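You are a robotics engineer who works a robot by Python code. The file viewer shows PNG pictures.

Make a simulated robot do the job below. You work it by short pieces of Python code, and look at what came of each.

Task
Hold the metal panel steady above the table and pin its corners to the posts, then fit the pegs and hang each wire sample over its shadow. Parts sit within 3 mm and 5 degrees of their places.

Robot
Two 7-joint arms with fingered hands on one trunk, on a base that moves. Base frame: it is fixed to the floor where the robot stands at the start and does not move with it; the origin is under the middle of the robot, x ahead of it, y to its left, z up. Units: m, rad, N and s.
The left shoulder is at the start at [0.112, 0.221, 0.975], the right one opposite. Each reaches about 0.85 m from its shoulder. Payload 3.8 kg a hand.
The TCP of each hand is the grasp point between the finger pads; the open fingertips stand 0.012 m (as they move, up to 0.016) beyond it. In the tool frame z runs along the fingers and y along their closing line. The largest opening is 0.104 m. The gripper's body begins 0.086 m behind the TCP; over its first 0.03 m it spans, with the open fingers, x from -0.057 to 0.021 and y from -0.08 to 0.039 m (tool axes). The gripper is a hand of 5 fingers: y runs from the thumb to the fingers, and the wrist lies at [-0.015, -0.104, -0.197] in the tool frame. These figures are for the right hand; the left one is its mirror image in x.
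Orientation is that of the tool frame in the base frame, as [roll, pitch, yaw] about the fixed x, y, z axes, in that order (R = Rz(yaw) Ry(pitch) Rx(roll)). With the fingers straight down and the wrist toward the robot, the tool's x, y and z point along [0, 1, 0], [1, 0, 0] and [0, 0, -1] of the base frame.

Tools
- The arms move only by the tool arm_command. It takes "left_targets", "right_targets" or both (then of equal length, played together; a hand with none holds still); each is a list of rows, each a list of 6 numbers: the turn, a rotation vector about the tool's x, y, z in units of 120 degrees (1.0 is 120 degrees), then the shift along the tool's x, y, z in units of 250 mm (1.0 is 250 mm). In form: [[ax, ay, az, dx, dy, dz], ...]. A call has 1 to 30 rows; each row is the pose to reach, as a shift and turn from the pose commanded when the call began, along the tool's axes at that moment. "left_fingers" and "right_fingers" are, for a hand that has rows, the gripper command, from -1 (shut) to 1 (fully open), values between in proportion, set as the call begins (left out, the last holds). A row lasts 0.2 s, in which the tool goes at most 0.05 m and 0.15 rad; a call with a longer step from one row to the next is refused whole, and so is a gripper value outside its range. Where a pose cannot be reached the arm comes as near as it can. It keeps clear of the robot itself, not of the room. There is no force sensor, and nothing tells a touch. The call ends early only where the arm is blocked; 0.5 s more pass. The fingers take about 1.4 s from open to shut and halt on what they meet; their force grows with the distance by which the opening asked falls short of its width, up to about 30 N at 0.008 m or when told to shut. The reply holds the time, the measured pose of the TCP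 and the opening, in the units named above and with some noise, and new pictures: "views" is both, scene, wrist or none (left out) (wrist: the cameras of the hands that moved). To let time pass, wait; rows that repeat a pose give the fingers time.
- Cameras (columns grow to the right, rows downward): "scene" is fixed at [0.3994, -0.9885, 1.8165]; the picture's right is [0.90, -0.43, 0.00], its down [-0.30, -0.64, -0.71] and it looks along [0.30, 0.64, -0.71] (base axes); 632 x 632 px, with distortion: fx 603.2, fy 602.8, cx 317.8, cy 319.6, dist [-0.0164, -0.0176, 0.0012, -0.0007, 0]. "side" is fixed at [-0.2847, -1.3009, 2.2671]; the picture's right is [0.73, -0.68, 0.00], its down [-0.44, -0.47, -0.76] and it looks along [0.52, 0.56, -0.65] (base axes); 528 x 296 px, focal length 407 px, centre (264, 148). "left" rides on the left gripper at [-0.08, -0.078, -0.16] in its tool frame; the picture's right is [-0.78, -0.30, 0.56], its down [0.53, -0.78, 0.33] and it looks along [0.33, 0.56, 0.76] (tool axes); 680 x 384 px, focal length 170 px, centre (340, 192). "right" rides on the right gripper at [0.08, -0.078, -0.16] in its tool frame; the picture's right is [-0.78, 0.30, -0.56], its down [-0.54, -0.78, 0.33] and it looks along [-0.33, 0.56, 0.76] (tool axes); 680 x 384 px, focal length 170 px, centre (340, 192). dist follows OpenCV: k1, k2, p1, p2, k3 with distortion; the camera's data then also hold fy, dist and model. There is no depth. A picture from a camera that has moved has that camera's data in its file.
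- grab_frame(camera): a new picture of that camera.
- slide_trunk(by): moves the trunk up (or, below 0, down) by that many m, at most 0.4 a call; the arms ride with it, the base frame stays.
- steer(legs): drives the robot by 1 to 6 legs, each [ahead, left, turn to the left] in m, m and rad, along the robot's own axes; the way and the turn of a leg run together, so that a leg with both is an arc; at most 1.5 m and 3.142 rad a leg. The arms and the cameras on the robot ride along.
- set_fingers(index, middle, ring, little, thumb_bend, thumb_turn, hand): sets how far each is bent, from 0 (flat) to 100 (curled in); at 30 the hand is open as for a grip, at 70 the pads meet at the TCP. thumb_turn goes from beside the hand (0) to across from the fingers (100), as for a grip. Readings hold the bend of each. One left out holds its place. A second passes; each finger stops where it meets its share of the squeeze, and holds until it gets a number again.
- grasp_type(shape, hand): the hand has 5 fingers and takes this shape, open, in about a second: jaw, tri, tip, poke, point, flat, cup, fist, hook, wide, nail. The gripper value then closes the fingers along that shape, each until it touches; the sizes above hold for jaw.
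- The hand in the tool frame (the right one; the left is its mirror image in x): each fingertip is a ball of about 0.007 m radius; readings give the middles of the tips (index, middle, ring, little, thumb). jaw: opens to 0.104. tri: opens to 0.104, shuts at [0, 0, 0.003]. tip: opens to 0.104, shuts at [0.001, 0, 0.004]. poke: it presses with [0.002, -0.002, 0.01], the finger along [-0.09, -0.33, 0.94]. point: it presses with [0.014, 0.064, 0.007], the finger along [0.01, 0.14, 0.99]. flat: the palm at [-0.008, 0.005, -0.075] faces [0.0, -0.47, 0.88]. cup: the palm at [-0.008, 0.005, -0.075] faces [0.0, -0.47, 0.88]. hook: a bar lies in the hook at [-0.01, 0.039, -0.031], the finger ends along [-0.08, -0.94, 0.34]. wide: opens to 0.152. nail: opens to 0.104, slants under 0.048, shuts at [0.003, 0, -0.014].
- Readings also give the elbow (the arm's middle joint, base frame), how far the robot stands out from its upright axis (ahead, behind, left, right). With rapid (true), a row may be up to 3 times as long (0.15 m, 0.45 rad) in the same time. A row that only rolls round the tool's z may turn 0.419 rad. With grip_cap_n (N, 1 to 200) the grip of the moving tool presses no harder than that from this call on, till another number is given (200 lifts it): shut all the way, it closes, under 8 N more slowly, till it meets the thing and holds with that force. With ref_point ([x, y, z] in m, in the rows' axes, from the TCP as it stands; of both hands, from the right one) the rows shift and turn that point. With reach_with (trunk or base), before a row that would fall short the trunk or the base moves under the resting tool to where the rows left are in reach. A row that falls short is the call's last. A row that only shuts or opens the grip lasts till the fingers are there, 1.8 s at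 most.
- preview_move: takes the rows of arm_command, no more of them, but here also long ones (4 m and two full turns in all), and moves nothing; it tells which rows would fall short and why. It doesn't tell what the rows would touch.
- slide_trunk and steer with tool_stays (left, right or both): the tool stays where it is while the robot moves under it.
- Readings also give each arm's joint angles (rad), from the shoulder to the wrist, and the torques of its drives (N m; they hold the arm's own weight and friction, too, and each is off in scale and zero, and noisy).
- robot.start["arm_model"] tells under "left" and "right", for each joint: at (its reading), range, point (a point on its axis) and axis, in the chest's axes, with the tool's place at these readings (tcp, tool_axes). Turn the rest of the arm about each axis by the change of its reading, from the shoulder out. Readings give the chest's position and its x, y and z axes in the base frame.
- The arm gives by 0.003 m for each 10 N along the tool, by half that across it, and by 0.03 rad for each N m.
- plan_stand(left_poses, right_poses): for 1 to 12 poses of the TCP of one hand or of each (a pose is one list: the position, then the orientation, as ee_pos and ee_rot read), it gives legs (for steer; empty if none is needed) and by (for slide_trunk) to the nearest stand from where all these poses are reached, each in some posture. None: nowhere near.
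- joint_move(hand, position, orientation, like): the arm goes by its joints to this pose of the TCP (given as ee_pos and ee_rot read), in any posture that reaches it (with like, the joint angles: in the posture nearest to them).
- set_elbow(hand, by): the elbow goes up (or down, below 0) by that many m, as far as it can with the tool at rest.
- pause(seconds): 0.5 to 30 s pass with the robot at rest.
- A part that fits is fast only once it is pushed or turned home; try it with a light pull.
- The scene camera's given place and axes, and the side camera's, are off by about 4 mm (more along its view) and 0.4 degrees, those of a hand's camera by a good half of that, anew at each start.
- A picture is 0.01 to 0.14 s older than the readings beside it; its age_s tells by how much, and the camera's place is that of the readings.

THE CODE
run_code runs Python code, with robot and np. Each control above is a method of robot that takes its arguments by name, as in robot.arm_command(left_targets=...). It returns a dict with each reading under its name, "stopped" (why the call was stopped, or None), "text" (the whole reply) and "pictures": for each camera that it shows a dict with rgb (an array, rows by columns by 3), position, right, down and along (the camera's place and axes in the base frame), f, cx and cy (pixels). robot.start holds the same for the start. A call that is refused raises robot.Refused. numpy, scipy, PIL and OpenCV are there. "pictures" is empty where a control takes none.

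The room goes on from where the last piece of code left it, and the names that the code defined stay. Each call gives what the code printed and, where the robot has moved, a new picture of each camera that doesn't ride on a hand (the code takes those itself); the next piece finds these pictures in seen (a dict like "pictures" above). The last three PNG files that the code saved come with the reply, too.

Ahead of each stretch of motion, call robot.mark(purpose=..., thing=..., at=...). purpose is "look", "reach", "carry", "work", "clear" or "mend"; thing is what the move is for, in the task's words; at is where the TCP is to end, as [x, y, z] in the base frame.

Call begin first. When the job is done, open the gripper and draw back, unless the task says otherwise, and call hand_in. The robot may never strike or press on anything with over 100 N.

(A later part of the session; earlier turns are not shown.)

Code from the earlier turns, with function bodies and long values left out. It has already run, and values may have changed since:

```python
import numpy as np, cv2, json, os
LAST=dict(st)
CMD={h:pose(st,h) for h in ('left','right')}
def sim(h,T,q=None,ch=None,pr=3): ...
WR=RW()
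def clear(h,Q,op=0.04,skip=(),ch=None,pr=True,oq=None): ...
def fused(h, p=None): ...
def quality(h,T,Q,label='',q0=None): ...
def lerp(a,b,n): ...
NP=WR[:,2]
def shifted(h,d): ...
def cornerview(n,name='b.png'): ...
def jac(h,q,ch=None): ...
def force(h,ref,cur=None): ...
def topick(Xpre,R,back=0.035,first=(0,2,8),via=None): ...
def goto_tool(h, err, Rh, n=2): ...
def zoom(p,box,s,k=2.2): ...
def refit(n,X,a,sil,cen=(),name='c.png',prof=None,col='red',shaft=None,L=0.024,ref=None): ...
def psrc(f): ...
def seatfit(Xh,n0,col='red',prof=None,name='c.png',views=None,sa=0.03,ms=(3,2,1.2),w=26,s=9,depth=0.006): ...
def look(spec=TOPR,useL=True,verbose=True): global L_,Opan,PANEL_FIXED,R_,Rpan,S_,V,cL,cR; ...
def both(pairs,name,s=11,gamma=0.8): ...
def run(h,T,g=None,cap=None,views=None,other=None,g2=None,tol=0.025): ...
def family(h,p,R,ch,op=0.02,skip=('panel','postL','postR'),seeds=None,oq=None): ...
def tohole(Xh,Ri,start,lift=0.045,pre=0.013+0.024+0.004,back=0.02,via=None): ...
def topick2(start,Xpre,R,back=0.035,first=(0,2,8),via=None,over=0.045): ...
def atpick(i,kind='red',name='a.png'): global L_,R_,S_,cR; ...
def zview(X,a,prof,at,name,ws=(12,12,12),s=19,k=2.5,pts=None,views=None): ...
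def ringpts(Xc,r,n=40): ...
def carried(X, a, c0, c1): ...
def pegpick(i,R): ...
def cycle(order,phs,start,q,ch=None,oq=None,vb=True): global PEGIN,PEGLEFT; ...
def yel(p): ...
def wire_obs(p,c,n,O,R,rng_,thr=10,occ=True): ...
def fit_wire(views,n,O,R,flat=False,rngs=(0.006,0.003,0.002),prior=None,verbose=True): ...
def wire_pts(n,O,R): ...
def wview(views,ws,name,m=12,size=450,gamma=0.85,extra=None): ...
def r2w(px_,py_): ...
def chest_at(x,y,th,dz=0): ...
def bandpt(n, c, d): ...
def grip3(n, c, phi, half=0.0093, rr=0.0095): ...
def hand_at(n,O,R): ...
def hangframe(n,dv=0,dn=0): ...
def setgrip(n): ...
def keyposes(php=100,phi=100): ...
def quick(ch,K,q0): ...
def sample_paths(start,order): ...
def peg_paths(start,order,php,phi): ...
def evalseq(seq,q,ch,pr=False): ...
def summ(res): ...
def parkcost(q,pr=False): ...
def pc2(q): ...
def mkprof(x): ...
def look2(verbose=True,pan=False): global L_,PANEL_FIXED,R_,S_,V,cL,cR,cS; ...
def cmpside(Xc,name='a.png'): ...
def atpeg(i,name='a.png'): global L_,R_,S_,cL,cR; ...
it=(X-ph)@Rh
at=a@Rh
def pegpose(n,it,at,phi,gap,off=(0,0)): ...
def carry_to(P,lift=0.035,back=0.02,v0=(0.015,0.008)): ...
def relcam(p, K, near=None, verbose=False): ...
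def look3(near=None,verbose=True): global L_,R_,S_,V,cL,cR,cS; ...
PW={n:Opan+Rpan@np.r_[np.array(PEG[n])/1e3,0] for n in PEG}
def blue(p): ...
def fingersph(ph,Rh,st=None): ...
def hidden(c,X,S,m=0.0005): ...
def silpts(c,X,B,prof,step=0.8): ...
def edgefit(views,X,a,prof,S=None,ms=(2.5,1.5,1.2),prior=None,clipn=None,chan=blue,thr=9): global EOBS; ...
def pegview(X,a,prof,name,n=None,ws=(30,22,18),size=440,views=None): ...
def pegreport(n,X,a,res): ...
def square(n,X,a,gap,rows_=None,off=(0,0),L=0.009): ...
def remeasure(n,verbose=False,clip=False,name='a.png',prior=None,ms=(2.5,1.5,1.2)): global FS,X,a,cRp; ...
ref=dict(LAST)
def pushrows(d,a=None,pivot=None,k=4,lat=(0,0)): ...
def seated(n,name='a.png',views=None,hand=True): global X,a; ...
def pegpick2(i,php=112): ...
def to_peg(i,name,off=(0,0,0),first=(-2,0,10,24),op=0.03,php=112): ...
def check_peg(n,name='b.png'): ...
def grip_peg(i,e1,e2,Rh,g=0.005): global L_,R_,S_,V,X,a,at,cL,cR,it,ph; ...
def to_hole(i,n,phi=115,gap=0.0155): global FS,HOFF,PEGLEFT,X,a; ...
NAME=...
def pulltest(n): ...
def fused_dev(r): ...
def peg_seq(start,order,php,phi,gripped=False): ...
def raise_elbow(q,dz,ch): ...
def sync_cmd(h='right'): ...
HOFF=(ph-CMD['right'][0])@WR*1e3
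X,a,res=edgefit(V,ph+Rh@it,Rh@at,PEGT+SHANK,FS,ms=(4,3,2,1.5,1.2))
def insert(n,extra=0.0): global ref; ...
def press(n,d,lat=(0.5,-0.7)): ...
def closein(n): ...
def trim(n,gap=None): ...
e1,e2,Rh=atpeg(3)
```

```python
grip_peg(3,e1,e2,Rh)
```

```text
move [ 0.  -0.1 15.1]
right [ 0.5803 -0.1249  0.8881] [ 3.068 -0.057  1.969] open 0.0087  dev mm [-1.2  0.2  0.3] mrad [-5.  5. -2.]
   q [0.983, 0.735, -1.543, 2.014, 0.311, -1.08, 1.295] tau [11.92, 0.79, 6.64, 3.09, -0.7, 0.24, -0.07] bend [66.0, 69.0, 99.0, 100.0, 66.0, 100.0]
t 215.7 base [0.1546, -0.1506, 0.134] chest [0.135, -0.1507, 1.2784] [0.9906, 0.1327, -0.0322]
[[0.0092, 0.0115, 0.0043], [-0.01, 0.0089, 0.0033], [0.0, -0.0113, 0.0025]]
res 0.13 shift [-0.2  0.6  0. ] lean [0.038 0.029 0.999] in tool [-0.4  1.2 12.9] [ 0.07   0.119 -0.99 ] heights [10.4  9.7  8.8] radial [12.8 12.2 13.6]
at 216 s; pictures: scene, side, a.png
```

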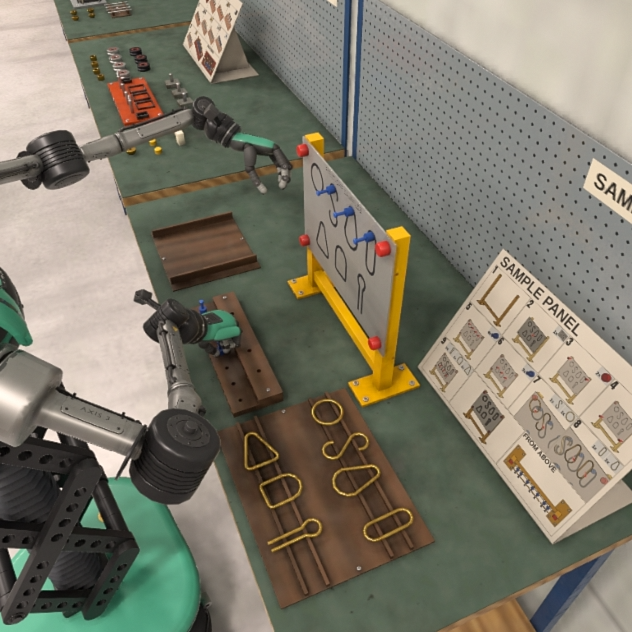

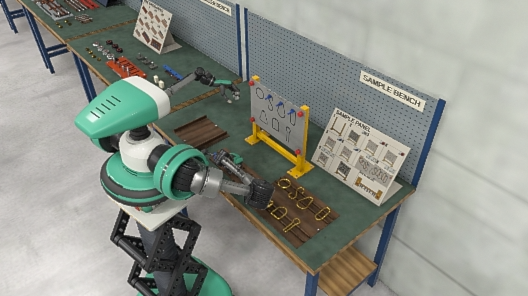

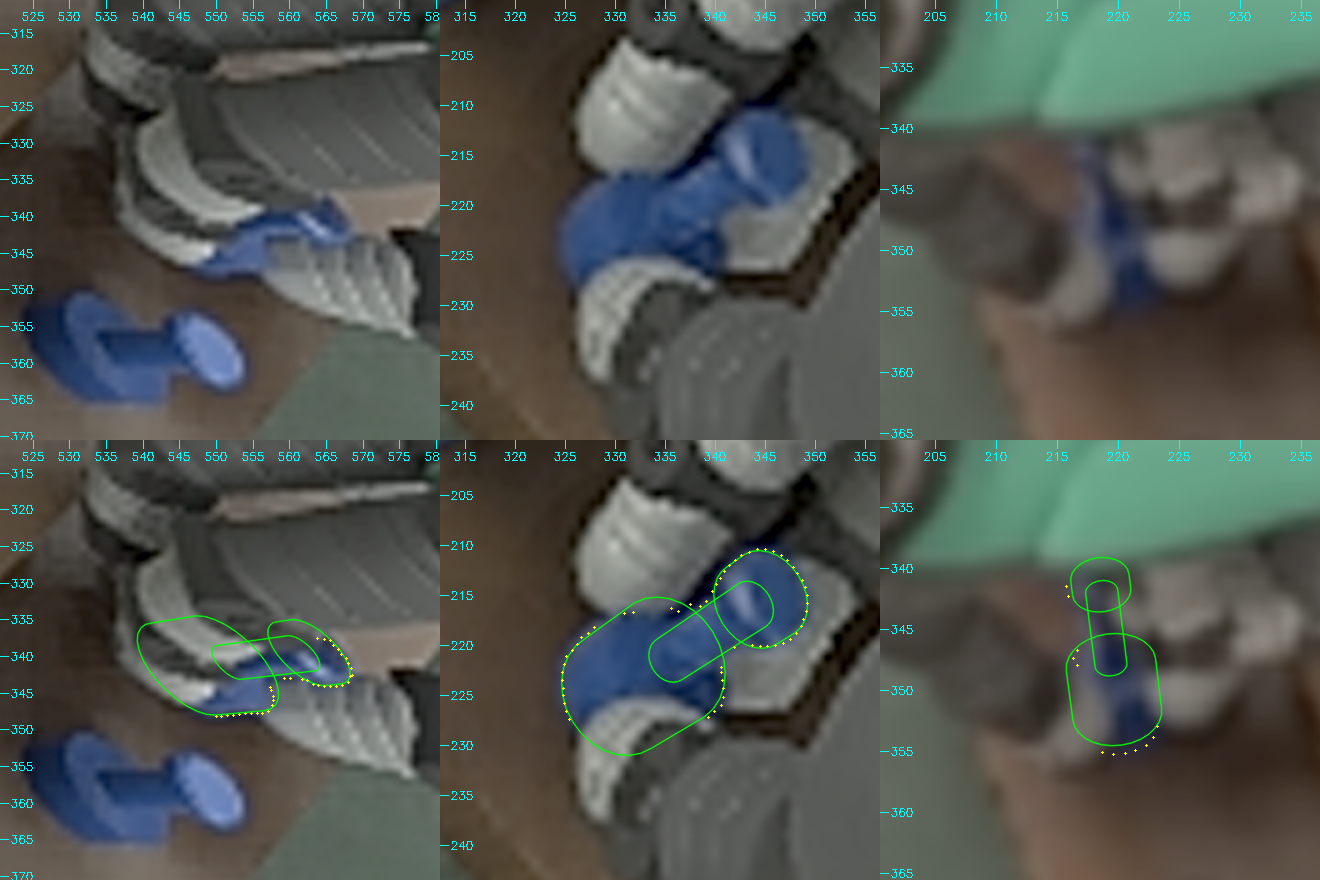

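```python
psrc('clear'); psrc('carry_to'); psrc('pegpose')
print({k:np.round(v,4) for k,v in PW.items()})
print(CMD['left'][0], HOFF)
P=pegpose('ring',it,at,118,0.0155-HOFF[2]/1e3,off=-HOFF[:2]); T=carry_to(P,v0=(0.012,0.008)); Q=sim('right',T,pr=0); quality('right',T,Q); c=clear('right',Q[2:],0.01,('peg3',))
```

```text
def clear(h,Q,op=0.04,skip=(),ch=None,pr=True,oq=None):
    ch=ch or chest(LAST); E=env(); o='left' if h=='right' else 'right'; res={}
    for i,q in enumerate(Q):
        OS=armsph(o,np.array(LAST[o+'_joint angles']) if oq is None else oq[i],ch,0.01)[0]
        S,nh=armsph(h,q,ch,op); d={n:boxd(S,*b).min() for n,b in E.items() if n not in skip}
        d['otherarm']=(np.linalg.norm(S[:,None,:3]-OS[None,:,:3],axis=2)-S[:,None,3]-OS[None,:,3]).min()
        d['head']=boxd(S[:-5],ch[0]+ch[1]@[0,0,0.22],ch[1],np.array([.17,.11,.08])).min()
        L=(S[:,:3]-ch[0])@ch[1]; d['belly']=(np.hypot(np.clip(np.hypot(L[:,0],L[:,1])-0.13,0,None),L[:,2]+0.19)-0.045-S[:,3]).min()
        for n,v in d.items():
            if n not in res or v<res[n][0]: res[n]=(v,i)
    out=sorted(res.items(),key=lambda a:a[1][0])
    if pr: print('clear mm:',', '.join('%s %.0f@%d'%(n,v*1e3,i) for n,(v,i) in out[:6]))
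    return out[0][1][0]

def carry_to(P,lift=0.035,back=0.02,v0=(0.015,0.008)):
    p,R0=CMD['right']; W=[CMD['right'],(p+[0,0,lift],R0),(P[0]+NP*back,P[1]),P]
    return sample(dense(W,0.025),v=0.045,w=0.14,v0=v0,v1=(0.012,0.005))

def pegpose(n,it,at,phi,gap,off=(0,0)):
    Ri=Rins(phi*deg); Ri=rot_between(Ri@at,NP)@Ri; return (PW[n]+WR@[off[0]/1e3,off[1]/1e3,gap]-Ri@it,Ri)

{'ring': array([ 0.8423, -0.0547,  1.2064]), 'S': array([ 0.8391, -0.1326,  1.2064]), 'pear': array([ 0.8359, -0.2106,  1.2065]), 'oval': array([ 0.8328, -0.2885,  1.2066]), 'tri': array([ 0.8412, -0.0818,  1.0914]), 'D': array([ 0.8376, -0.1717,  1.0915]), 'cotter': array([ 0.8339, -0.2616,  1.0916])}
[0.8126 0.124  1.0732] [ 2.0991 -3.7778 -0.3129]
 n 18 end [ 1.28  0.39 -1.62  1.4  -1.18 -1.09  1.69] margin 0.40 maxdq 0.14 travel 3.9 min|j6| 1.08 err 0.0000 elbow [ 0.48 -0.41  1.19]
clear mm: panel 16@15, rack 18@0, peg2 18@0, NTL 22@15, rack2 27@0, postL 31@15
at 216 s; pictures: none, as the robot has not moved
```

```python
to_hole(3,'ring',phi=118)
```

```text
n 18 end [ 1.28  0.39 -1.62  1.4  -1.18 -1.09  1.69] margin 0.40 maxdq 0.14 travel 3.9 min|j6| 1.08 err 0.0000 elbow [ 0.48 -0.41  1.19]
clear mm: panel 16@15, rack 18@0, peg2 18@0, NTL 22@15, rack2 27@0, postL 31@15
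right [ 0.8142 -0.0538  1.2078] [1.493 0.491 1.609] open 0.0097  dev mm [ 0.3 -0.6 -0.2] mrad [ 0.  4. -3.]
   q [1.293, 0.389, -1.635, 1.396, -1.162, -1.103, 1.688] tau [17.27, 0.16, 7.64, 1.26, -0.51, -0.63, -0.07] bend [67.0, 69.0, 100.0, 100.0, 65.0, 100.0]
t 219.8 base [0.1546, -0.1506, 0.134] chest [0.1344, -0.1517, 1.2784] [0.9906, 0.1327, -0.032]
hand offset [ 1.  -3.6 -1.5]
res 0.25 [104, 53, 45] base [-2.41  0.73 13.85] tip [-3.06  0.81  4.87] axis [ 0.072 -0.009  0.997] in tool [ 0.5  2.2 13.5] [ 0.01   0.072 -0.997]
at 220 s; pictures: scene, side, a.png
```

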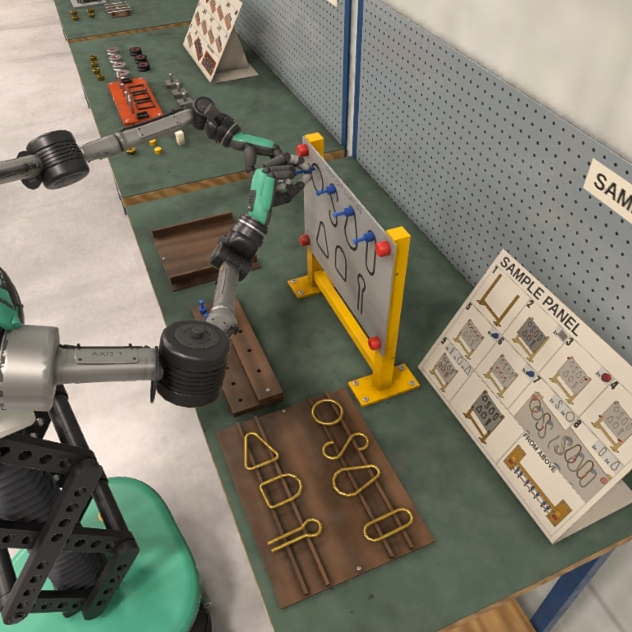

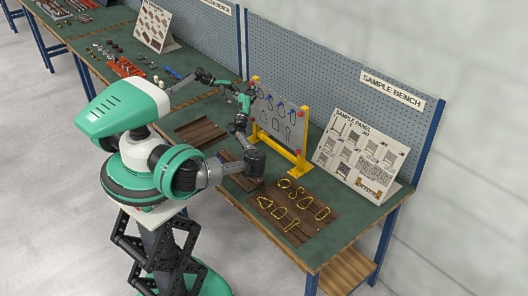

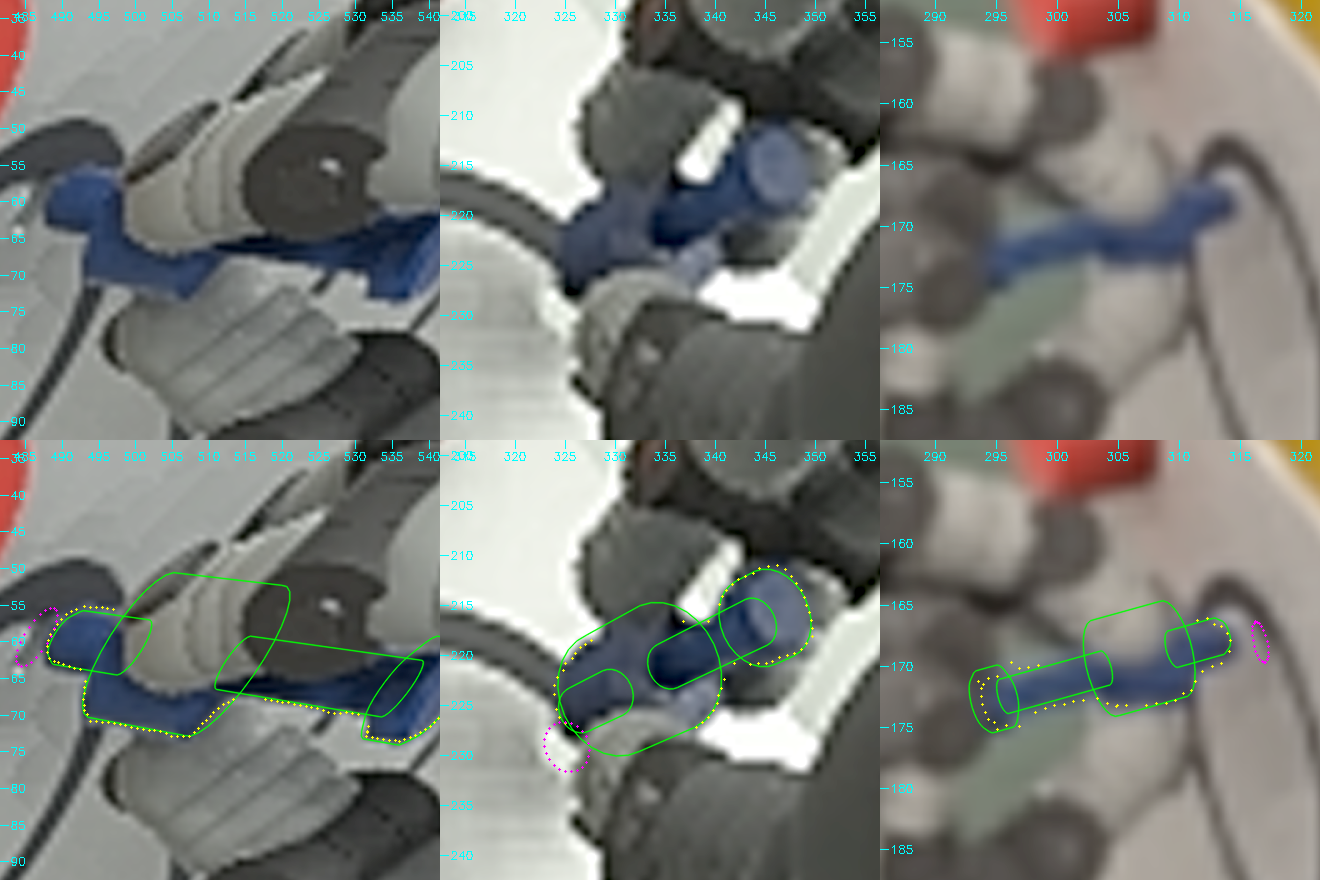

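```python
ok=closein('ring'); print(ok)
```

```text
res 0.26 [101, 51, 47] base [ 0.8  -0.19 10.61] tip [ 0.9  -0.18  1.61] axis [-0.011 -0.001  1.   ] in tool [-0.3  2.4 13.7] [ 0.019  0.075 -0.997]
True
at 221 s; pictures: scene, side, a.png
```

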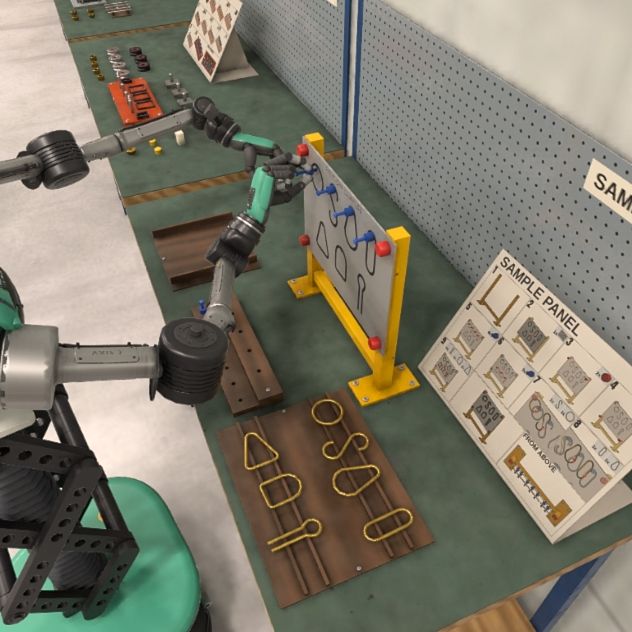

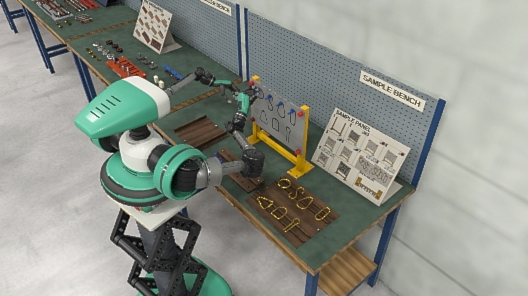

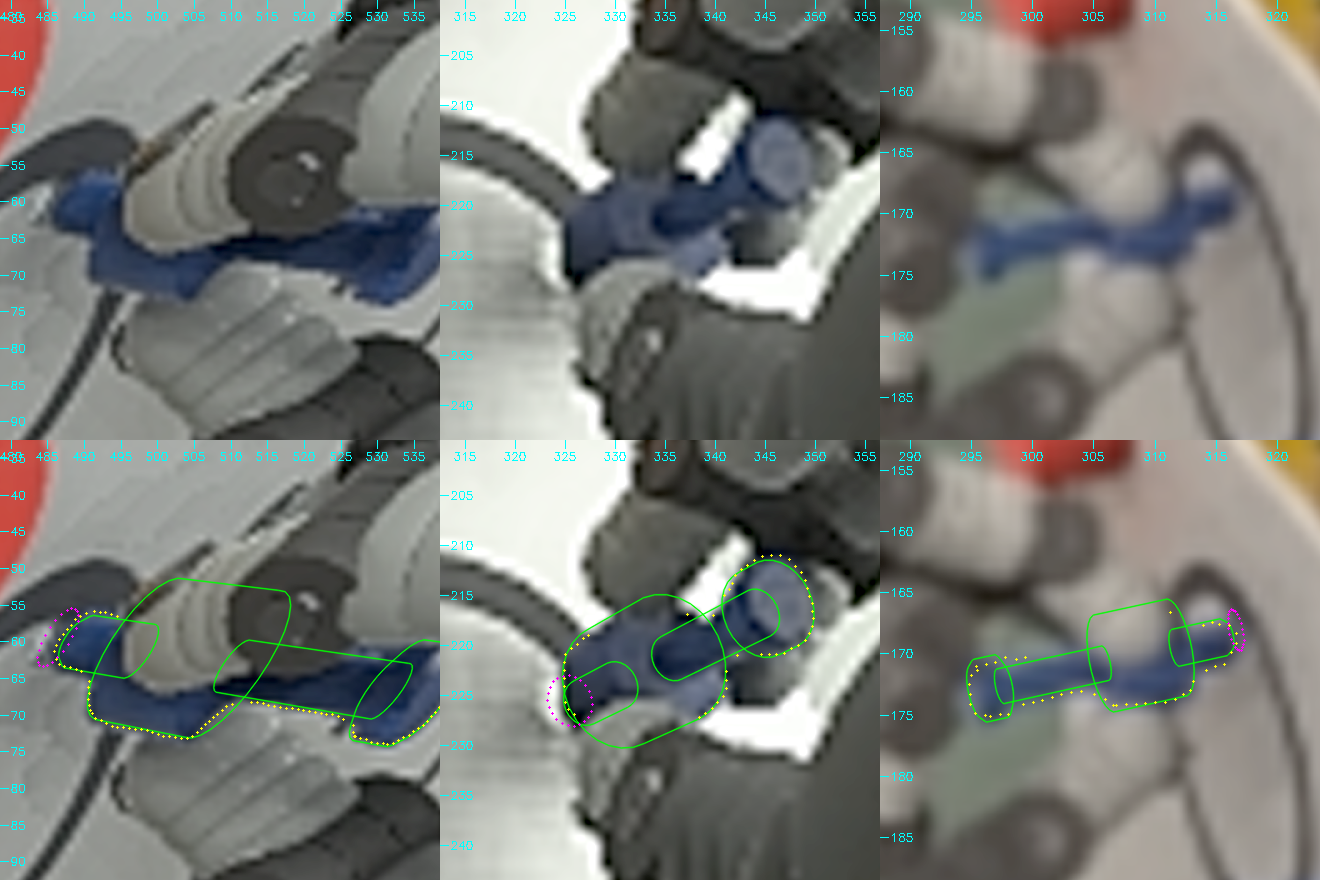

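```python
ok=insert('ring'); print(ok)
```

```text
F [ 0.5 -0.2 -4.3] res 0.17 [65, 52, 31] base [-0.7   0.06  6.73] tip [-0.62 -0.15 -2.27] axis [-0.009  0.024  1.   ] in tool [-0.   2.1 13. ] [ 0.007  0.098 -0.995]
F [ -0.7  -0.3 -10.5] res 0.15 [57, 41, 33] base [-0.4   0.22 -0.06] tip [-0.4   0.04 -9.06] axis [-0.001  0.02   1.   ] in tool [-0.2  2.3 12.4] [ 0.002  0.095 -0.995]
back 11.7 F [ 2.7 -2.   4.7] res 0.20 [75, 54, 41] base [-0.56  0.24 -0.14] tip [-0.75  0.12 -9.14] axis [0.021 0.014 1.   ] in tool [ 0.4  3.  13.7] [-0.017  0.073 -0.997]
True
at 224 s; pictures: scene, side, a.png
```

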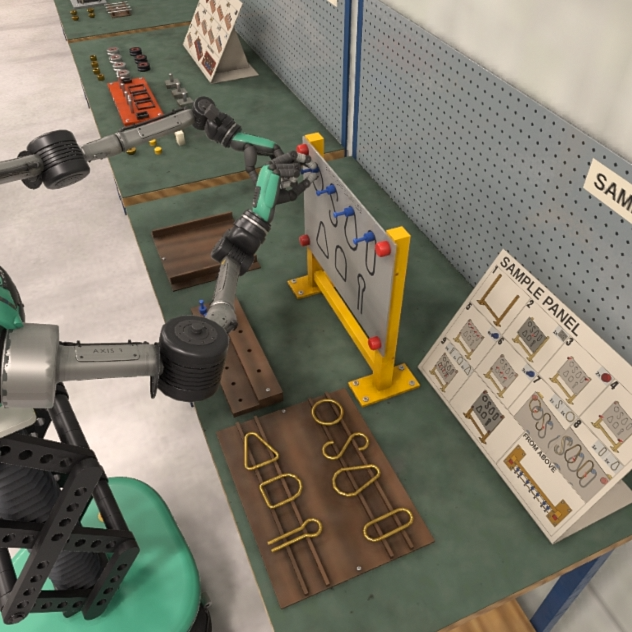

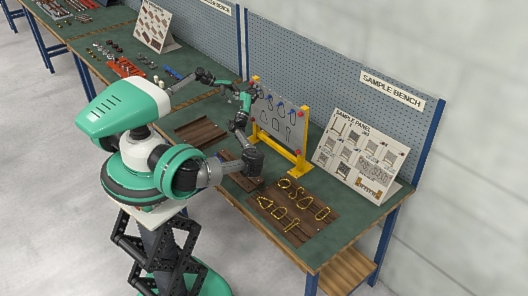

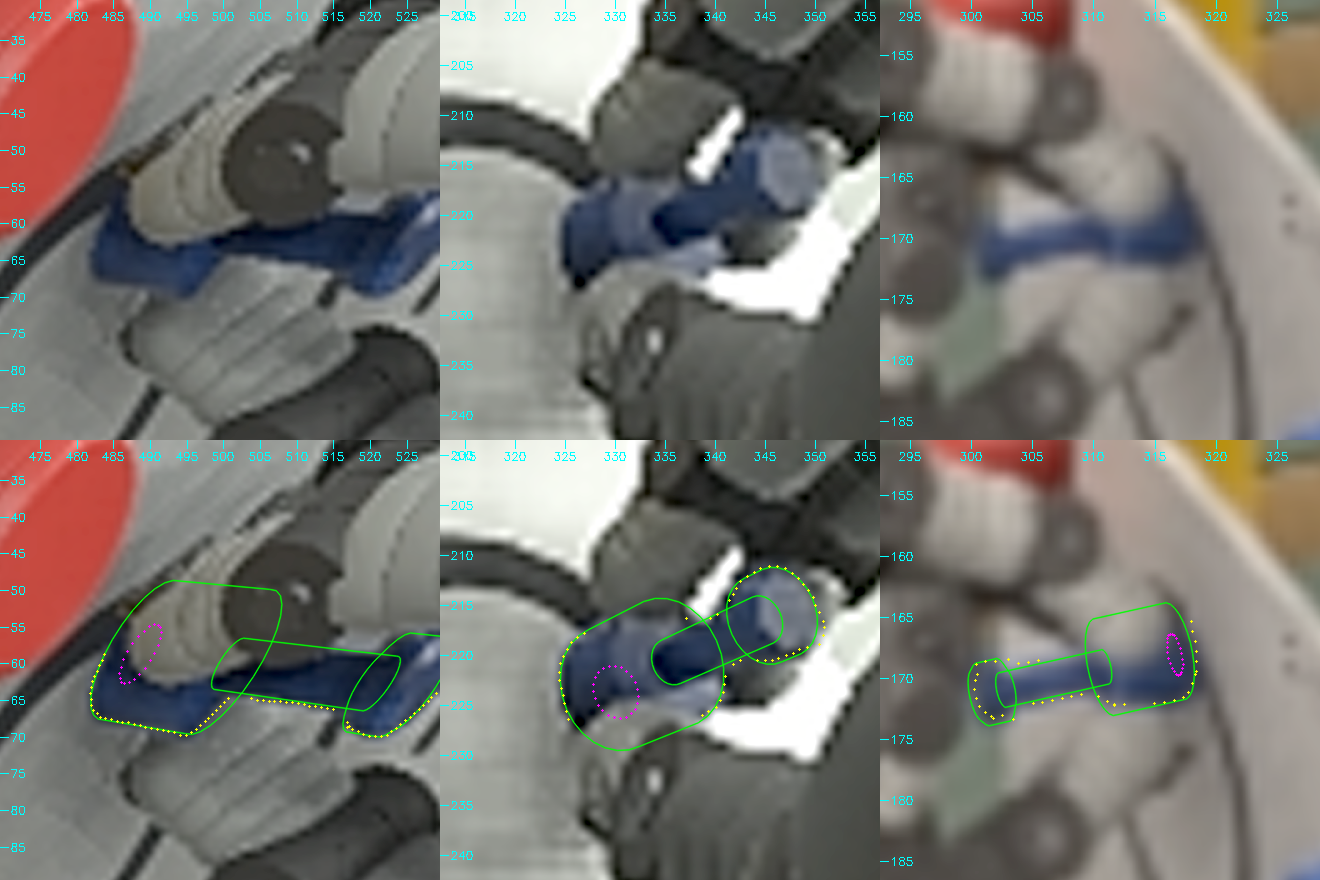

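```python
PEGIN=['oval','pear','S','ring']
to_peg(2,NAME['cotter'],op=0.026,php=115)
e1,e2,Rh=atpeg(2)
check_peg('ring')
```

```text
n 21 end [ 0.88  0.59 -1.39  1.95  0.29 -1.19  1.2 ] margin 0.46 maxdq 0.13 travel 4.0 min|j6| 1.12 err 0.0000 elbow [ 0.42 -0.47  1.11]
clear mm: rack 6@16, Pring 7@0, rack2 16@16, peg1 17@16, NTL 29@0, table 30@16
right [ 0.5817 -0.0813  0.9016] [ 3.067 -0.058  1.965] open 0.0255  dev mm [-1.   0.1 -1.2] mrad [-4.  4. -6.]
   q [0.908, 0.583, -1.424, 1.95, 0.304, -1.19, 1.223] tau [11.84, 0.51, 6.48, 3.45, -0.8, 0.35, -0.03] bend [60.0, 60.0, 95.0, 96.0, 61.0, 100.0]
t 228.7 base [0.1546, -0.1506, 0.134] chest [0.1352, -0.1514, 1.2783] [0.9906, 0.1327, -0.0323]
[0.0087, 0.0198, 0.0049] [-0.0002, -0.0213, 0.0029]
locate R 3 2 0 d [-0.3  0.3  0.5 -0.8  1.   0. ] res 0.2
peg in tool (cam) [-1.5  0.7 26. ]  (fused) [-1.9  0.4 27.4] tilt [ 0.056  0.073 -0.996]
ring res 0.16 base [-1.03  0.41  0.36] axis [0.038 0.012 0.999]
at 229 s; pictures: scene, side, a.png, b.png
```

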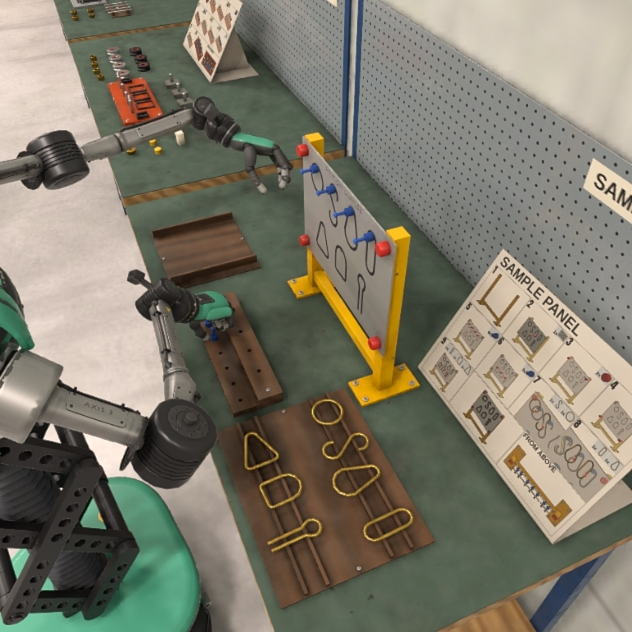

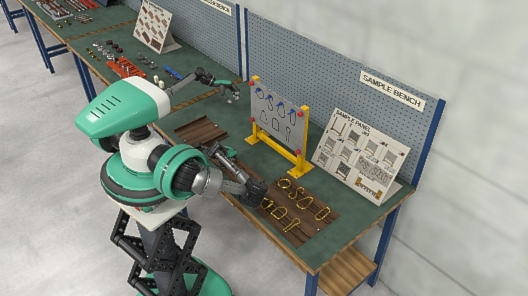

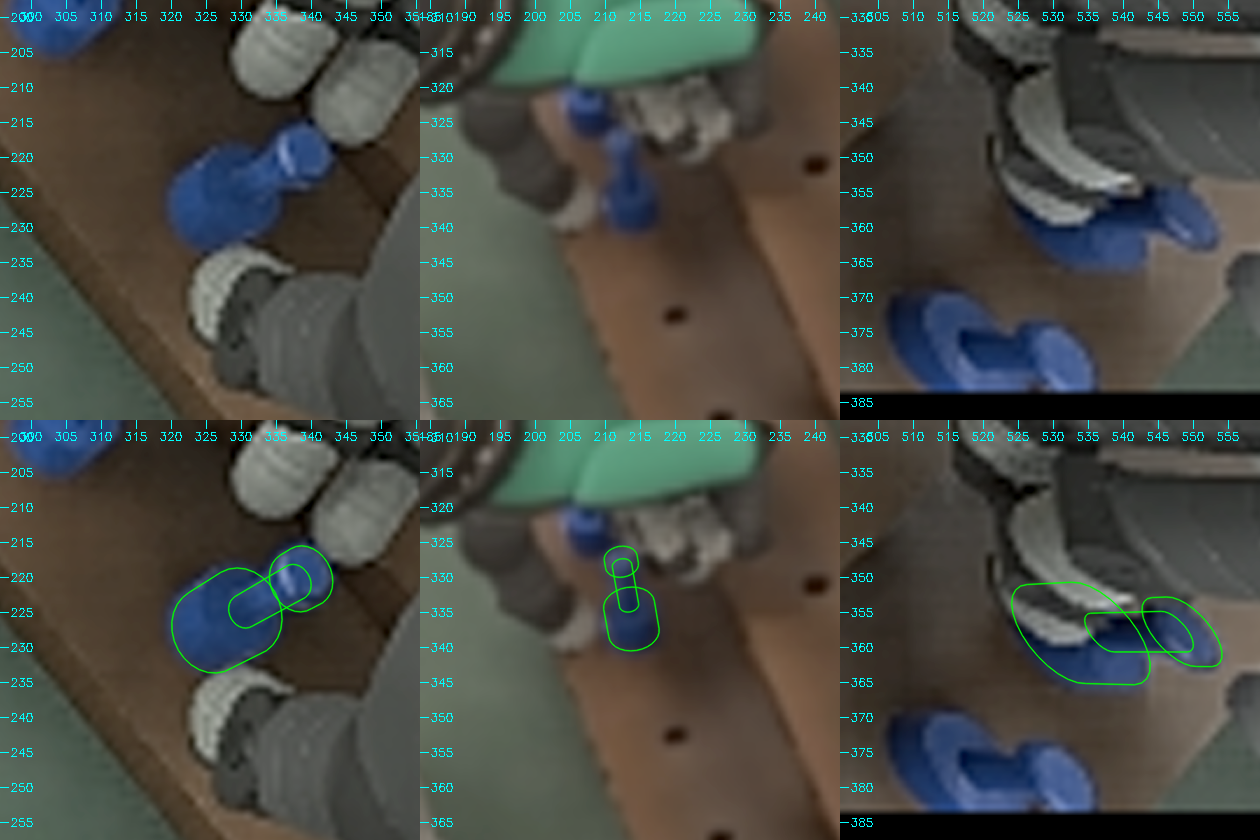

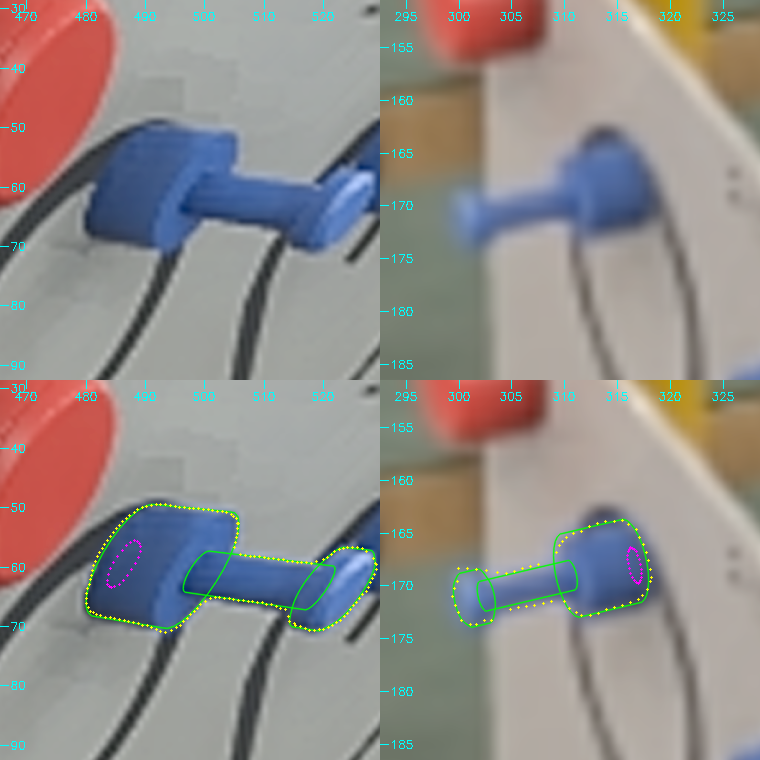

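```python
grip_peg(2,e1,e2,Rh)
for phi in (100,110,118):
    P=pegpose('cotter',it,at,phi,0.0155-HOFF[2]/1e3,off=-HOFF[:2]); T=carry_to(P,v0=(0.012,0.008)); Q=sim('right',T,pr=0); quality('right',T,Q); c=clear('right',Q[2:],0.01,('peg2',))
```

```text
move [-1.1 -0.1 13.8]
right [ 0.5832 -0.0823  0.8886] [ 3.065 -0.058  1.966] open 0.009  dev mm [-0.4 -1.  -0.5] mrad [-3.  2. -5.]
   q [0.888, 0.579, -1.431, 1.922, 0.278, -1.162, 1.229] tau [11.98, -0.39, 6.47, 3.58, -0.72, 0.28, -0.06] bend [66.0, 70.0, 97.0, 98.0, 66.0, 100.0]
t 231.1 base [0.1547, -0.1506, 0.134] chest [0.1353, -0.1514, 1.2783] [0.9906, 0.1327, -0.0324]
[[0.009, 0.012, 0.0039], [-0.0085, 0.0084, 0.0026], [-0.001, -0.0111, 0.0024]]
res 0.15 shift [0.2 0.1 0.3] lean [0.052 0.04  0.998] in tool [ 0.9  1.1 12.8] [ 0.073  0.138 -0.988] heights [10.9 10.4  8.5] radial [12.1 11.7 13.8]
 n 18 end [ 0.87  0.7  -1.41  1.34 -1.6  -1.32  2.31] margin 0.41 maxdq 0.18 travel 5.3 min|j6| 1.08 err 0.0000 elbow [ 0.41 -0.5   1.12]
clear mm: panel 17@15, rack 19@0, peg1 20@0, rack2 29@0, table 43@0, postR 52@15
 n 18 end [ 0.9   0.77 -1.44  1.39 -1.64 -1.22  2.22] margin 0.40 maxdq 0.18 travel 5.1 min|j6| 1.03 err 0.0000 elbow [ 0.4  -0.52  1.13]
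clear mm: panel 17@15, rack 19@0, peg1 20@0, rack2 28@0, table 42@0, postR 53@15
 n 18 end [ 0.93  0.83 -1.46  1.44 -1.67 -1.13  2.15] margin 0.40 maxdq 0.19 travel 5.1 min|j6| 0.98 err 0.0000 elbow [ 0.4  -0.54  1.14]
clear mm: panel 17@15, rack 19@0, peg1 20@0, rack2 28@0, table 42@0, postR 54@15
at 231 s; pictures: scene, side, a.png
```

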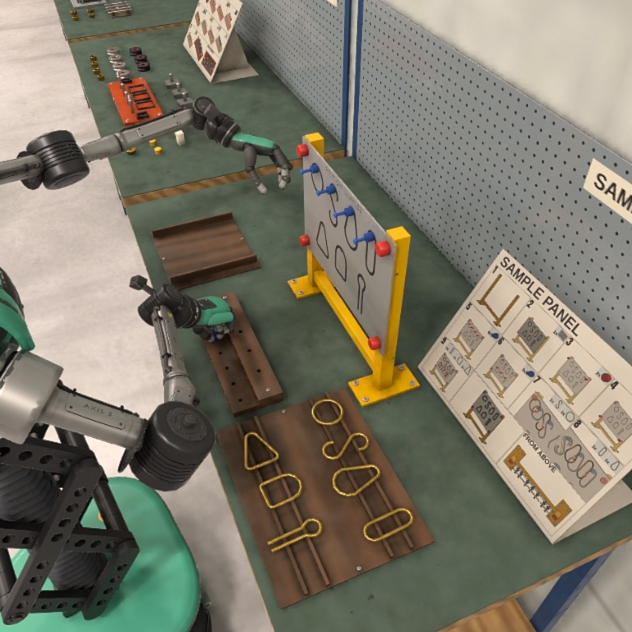

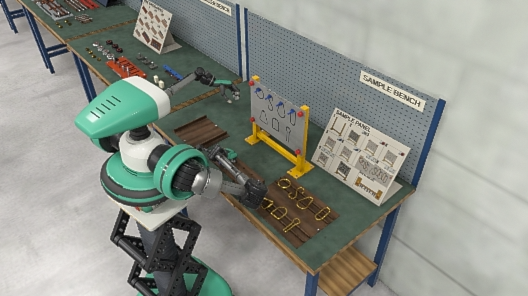

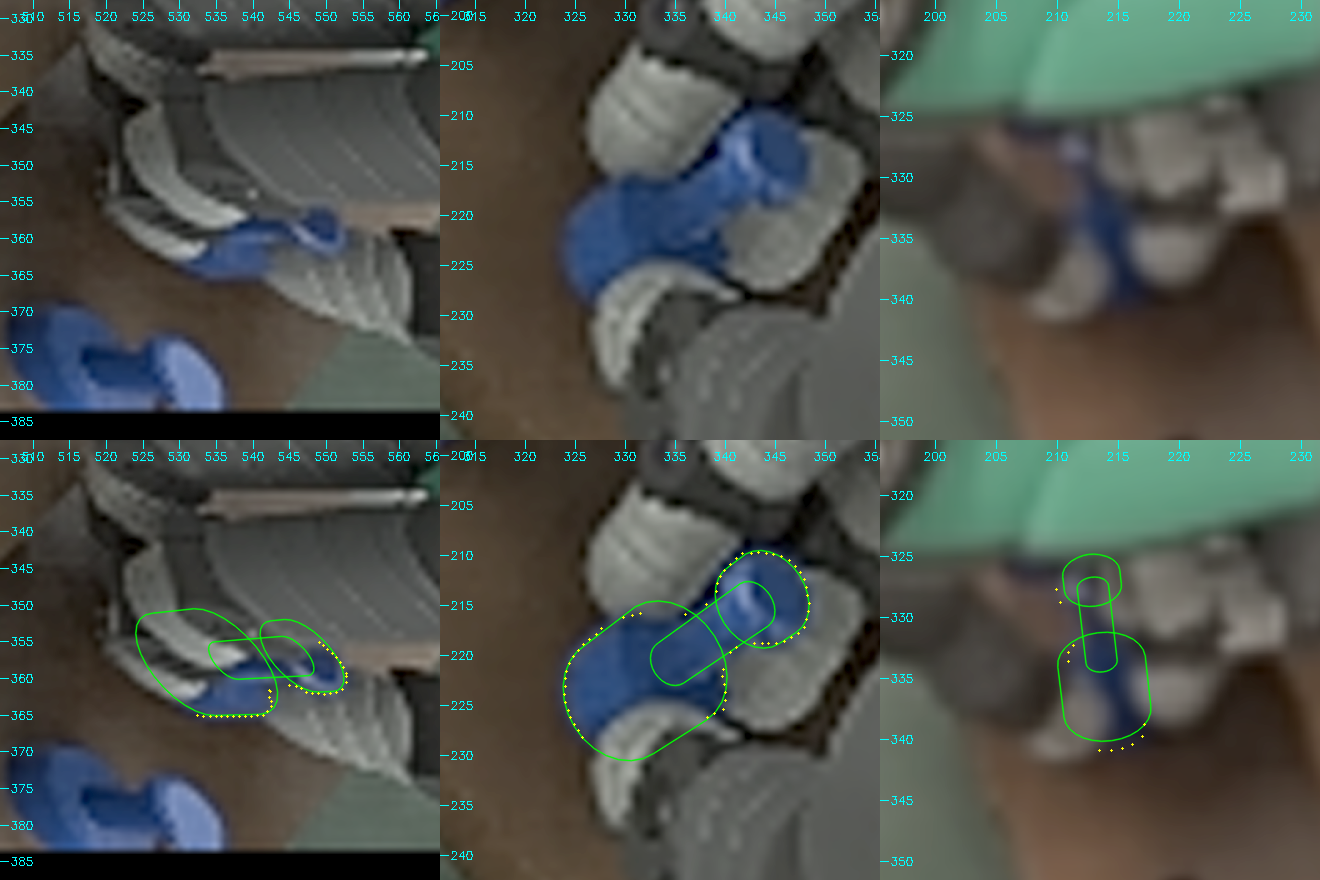

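```python
def inflight():
    global it,at
    it=it+np.array([-0.0003,0.001,0.0007]); at=np.array([0.022,0.082,-1.]); at/=np.linalg.norm(at)
inflight()
to_hole(2,'cotter',phi=118)
```

```text
n 18 end [ 0.94  0.82 -1.49  1.48 -1.56 -1.15  2.03] margin 0.41 maxdq 0.17 travel 4.6 min|j6| 1.04 err 0.0000 elbow [ 0.4  -0.53  1.14]
clear mm: rack 18@0, panel 18@15, peg1 20@0, rack2 28@0, table 42@0, postR 58@15
right [ 0.8025 -0.2628  1.0931] [1.504 0.489 1.554] open 0.0081  dev mm [-1.  -1.1  0.4] mrad [ 1.  3. -3.]
   q [0.944, 0.824, -1.491, 1.485, -1.557, -1.15, 2.03] tau [14.02, 3.03, 6.99, 1.95, -0.3, -0.83, -0.07] bend [67.0, 70.0, 100.0, 100.0, 66.0, 100.0]
t 235.1 base [0.1546, -0.1506, 0.134] chest [0.1348, -0.151, 1.2785] [0.9907, 0.1327, -0.0317]
hand offset [ 2.5 -2.  -1.3]
res 0.21 [44, 49, 41] base [ 2.07  0.85 14.36] tip [2.1  0.72 5.36] axis [-0.003  0.014  1.   ] in tool [ 0.4  1.1 14.8] [ 0.018  0.094 -0.995]
at 235 s; pictures: scene, side, a.png
```

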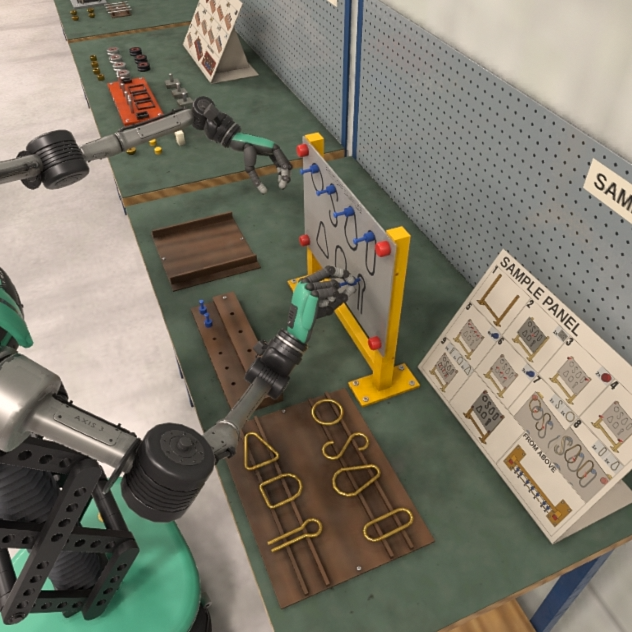

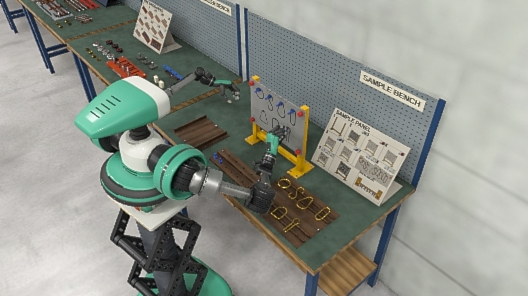

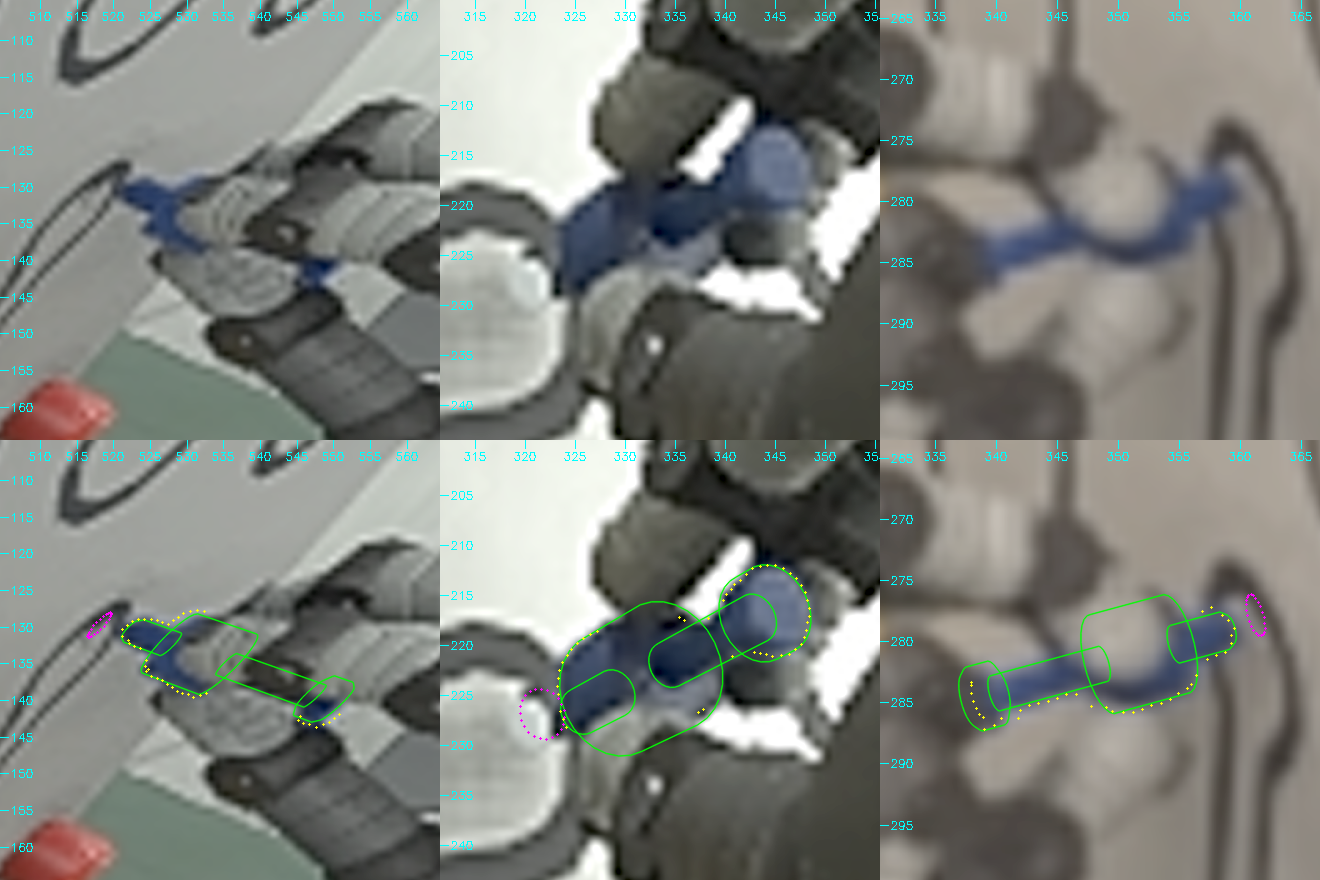

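```python
ok=closein('cotter'); print(ok)
```

```text
res 0.26 [35, 51, 42] base [-0.57  0.14 11.49] tip [-0.58  0.23  2.49] axis [ 0.001 -0.01   1.   ] in tool [ 0.3  1.4 14.9] [ 0.018  0.085 -0.996]
True
at 236 s; pictures: scene, side, a.png
```

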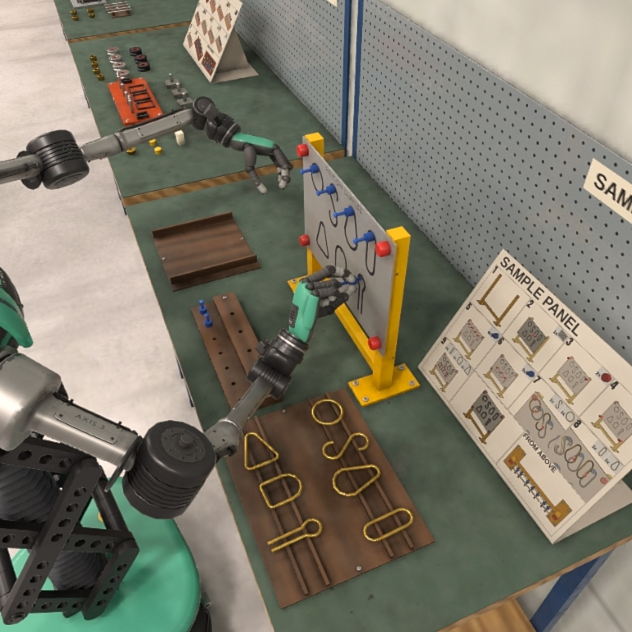

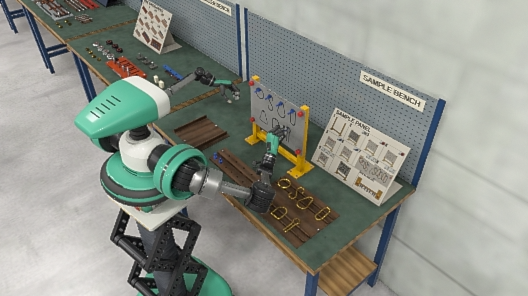

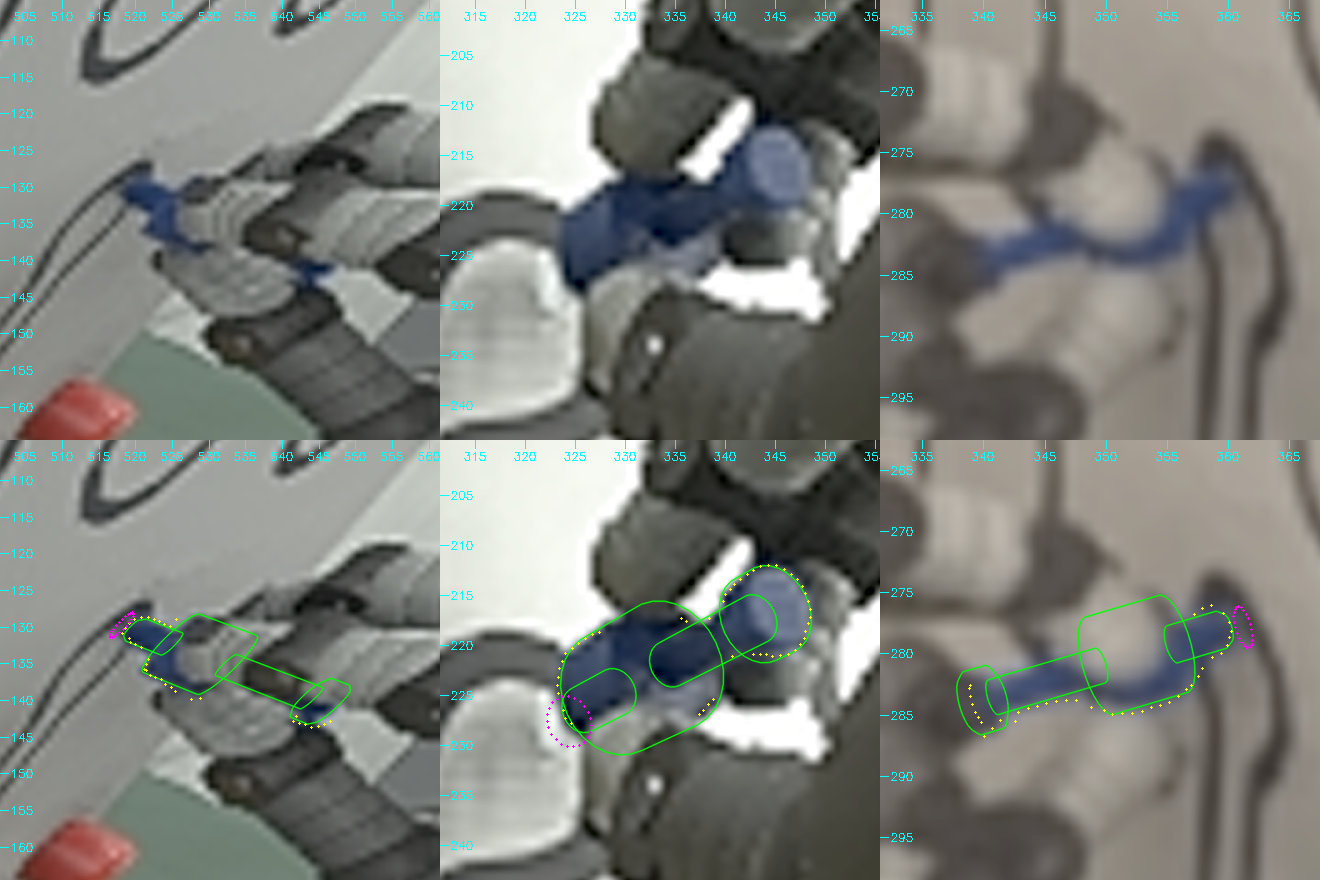

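```python
ok=insert('cotter'); print(ok)
```

```text
F [ 0.   0.6 -5.8] res 0.21 [29, 49, 25] base [-0.6  -1.65  7.61] tip [-0.67 -1.72 -1.39] axis [0.008 0.008 1.   ] in tool [ 1.2  1.1 12.7] [ 0.004  0.097 -0.995]
F [ -1.8  -1.1 -14.5] res 0.14 [7, 49, 16] base [-0.03 -1.94  0.73] tip [-0.01 -2.01 -8.27] axis [-0.003  0.007  1.   ] in tool [ 0.6  1.3 11.8] [ 0.014  0.106 -0.994]
back 11.6 F [ 0.6 -1.1  2.3] res 0.21 [20, 52, 33] base [-0.08 -0.6  -1.16] tip [ -0.26  -0.81 -10.15] axis [0.02  0.023 1.   ] in tool [ 0.1  2.2 15.4] [-0.015  0.103 -0.995]
True
at 239 s; pictures: scene, side, a.png
```

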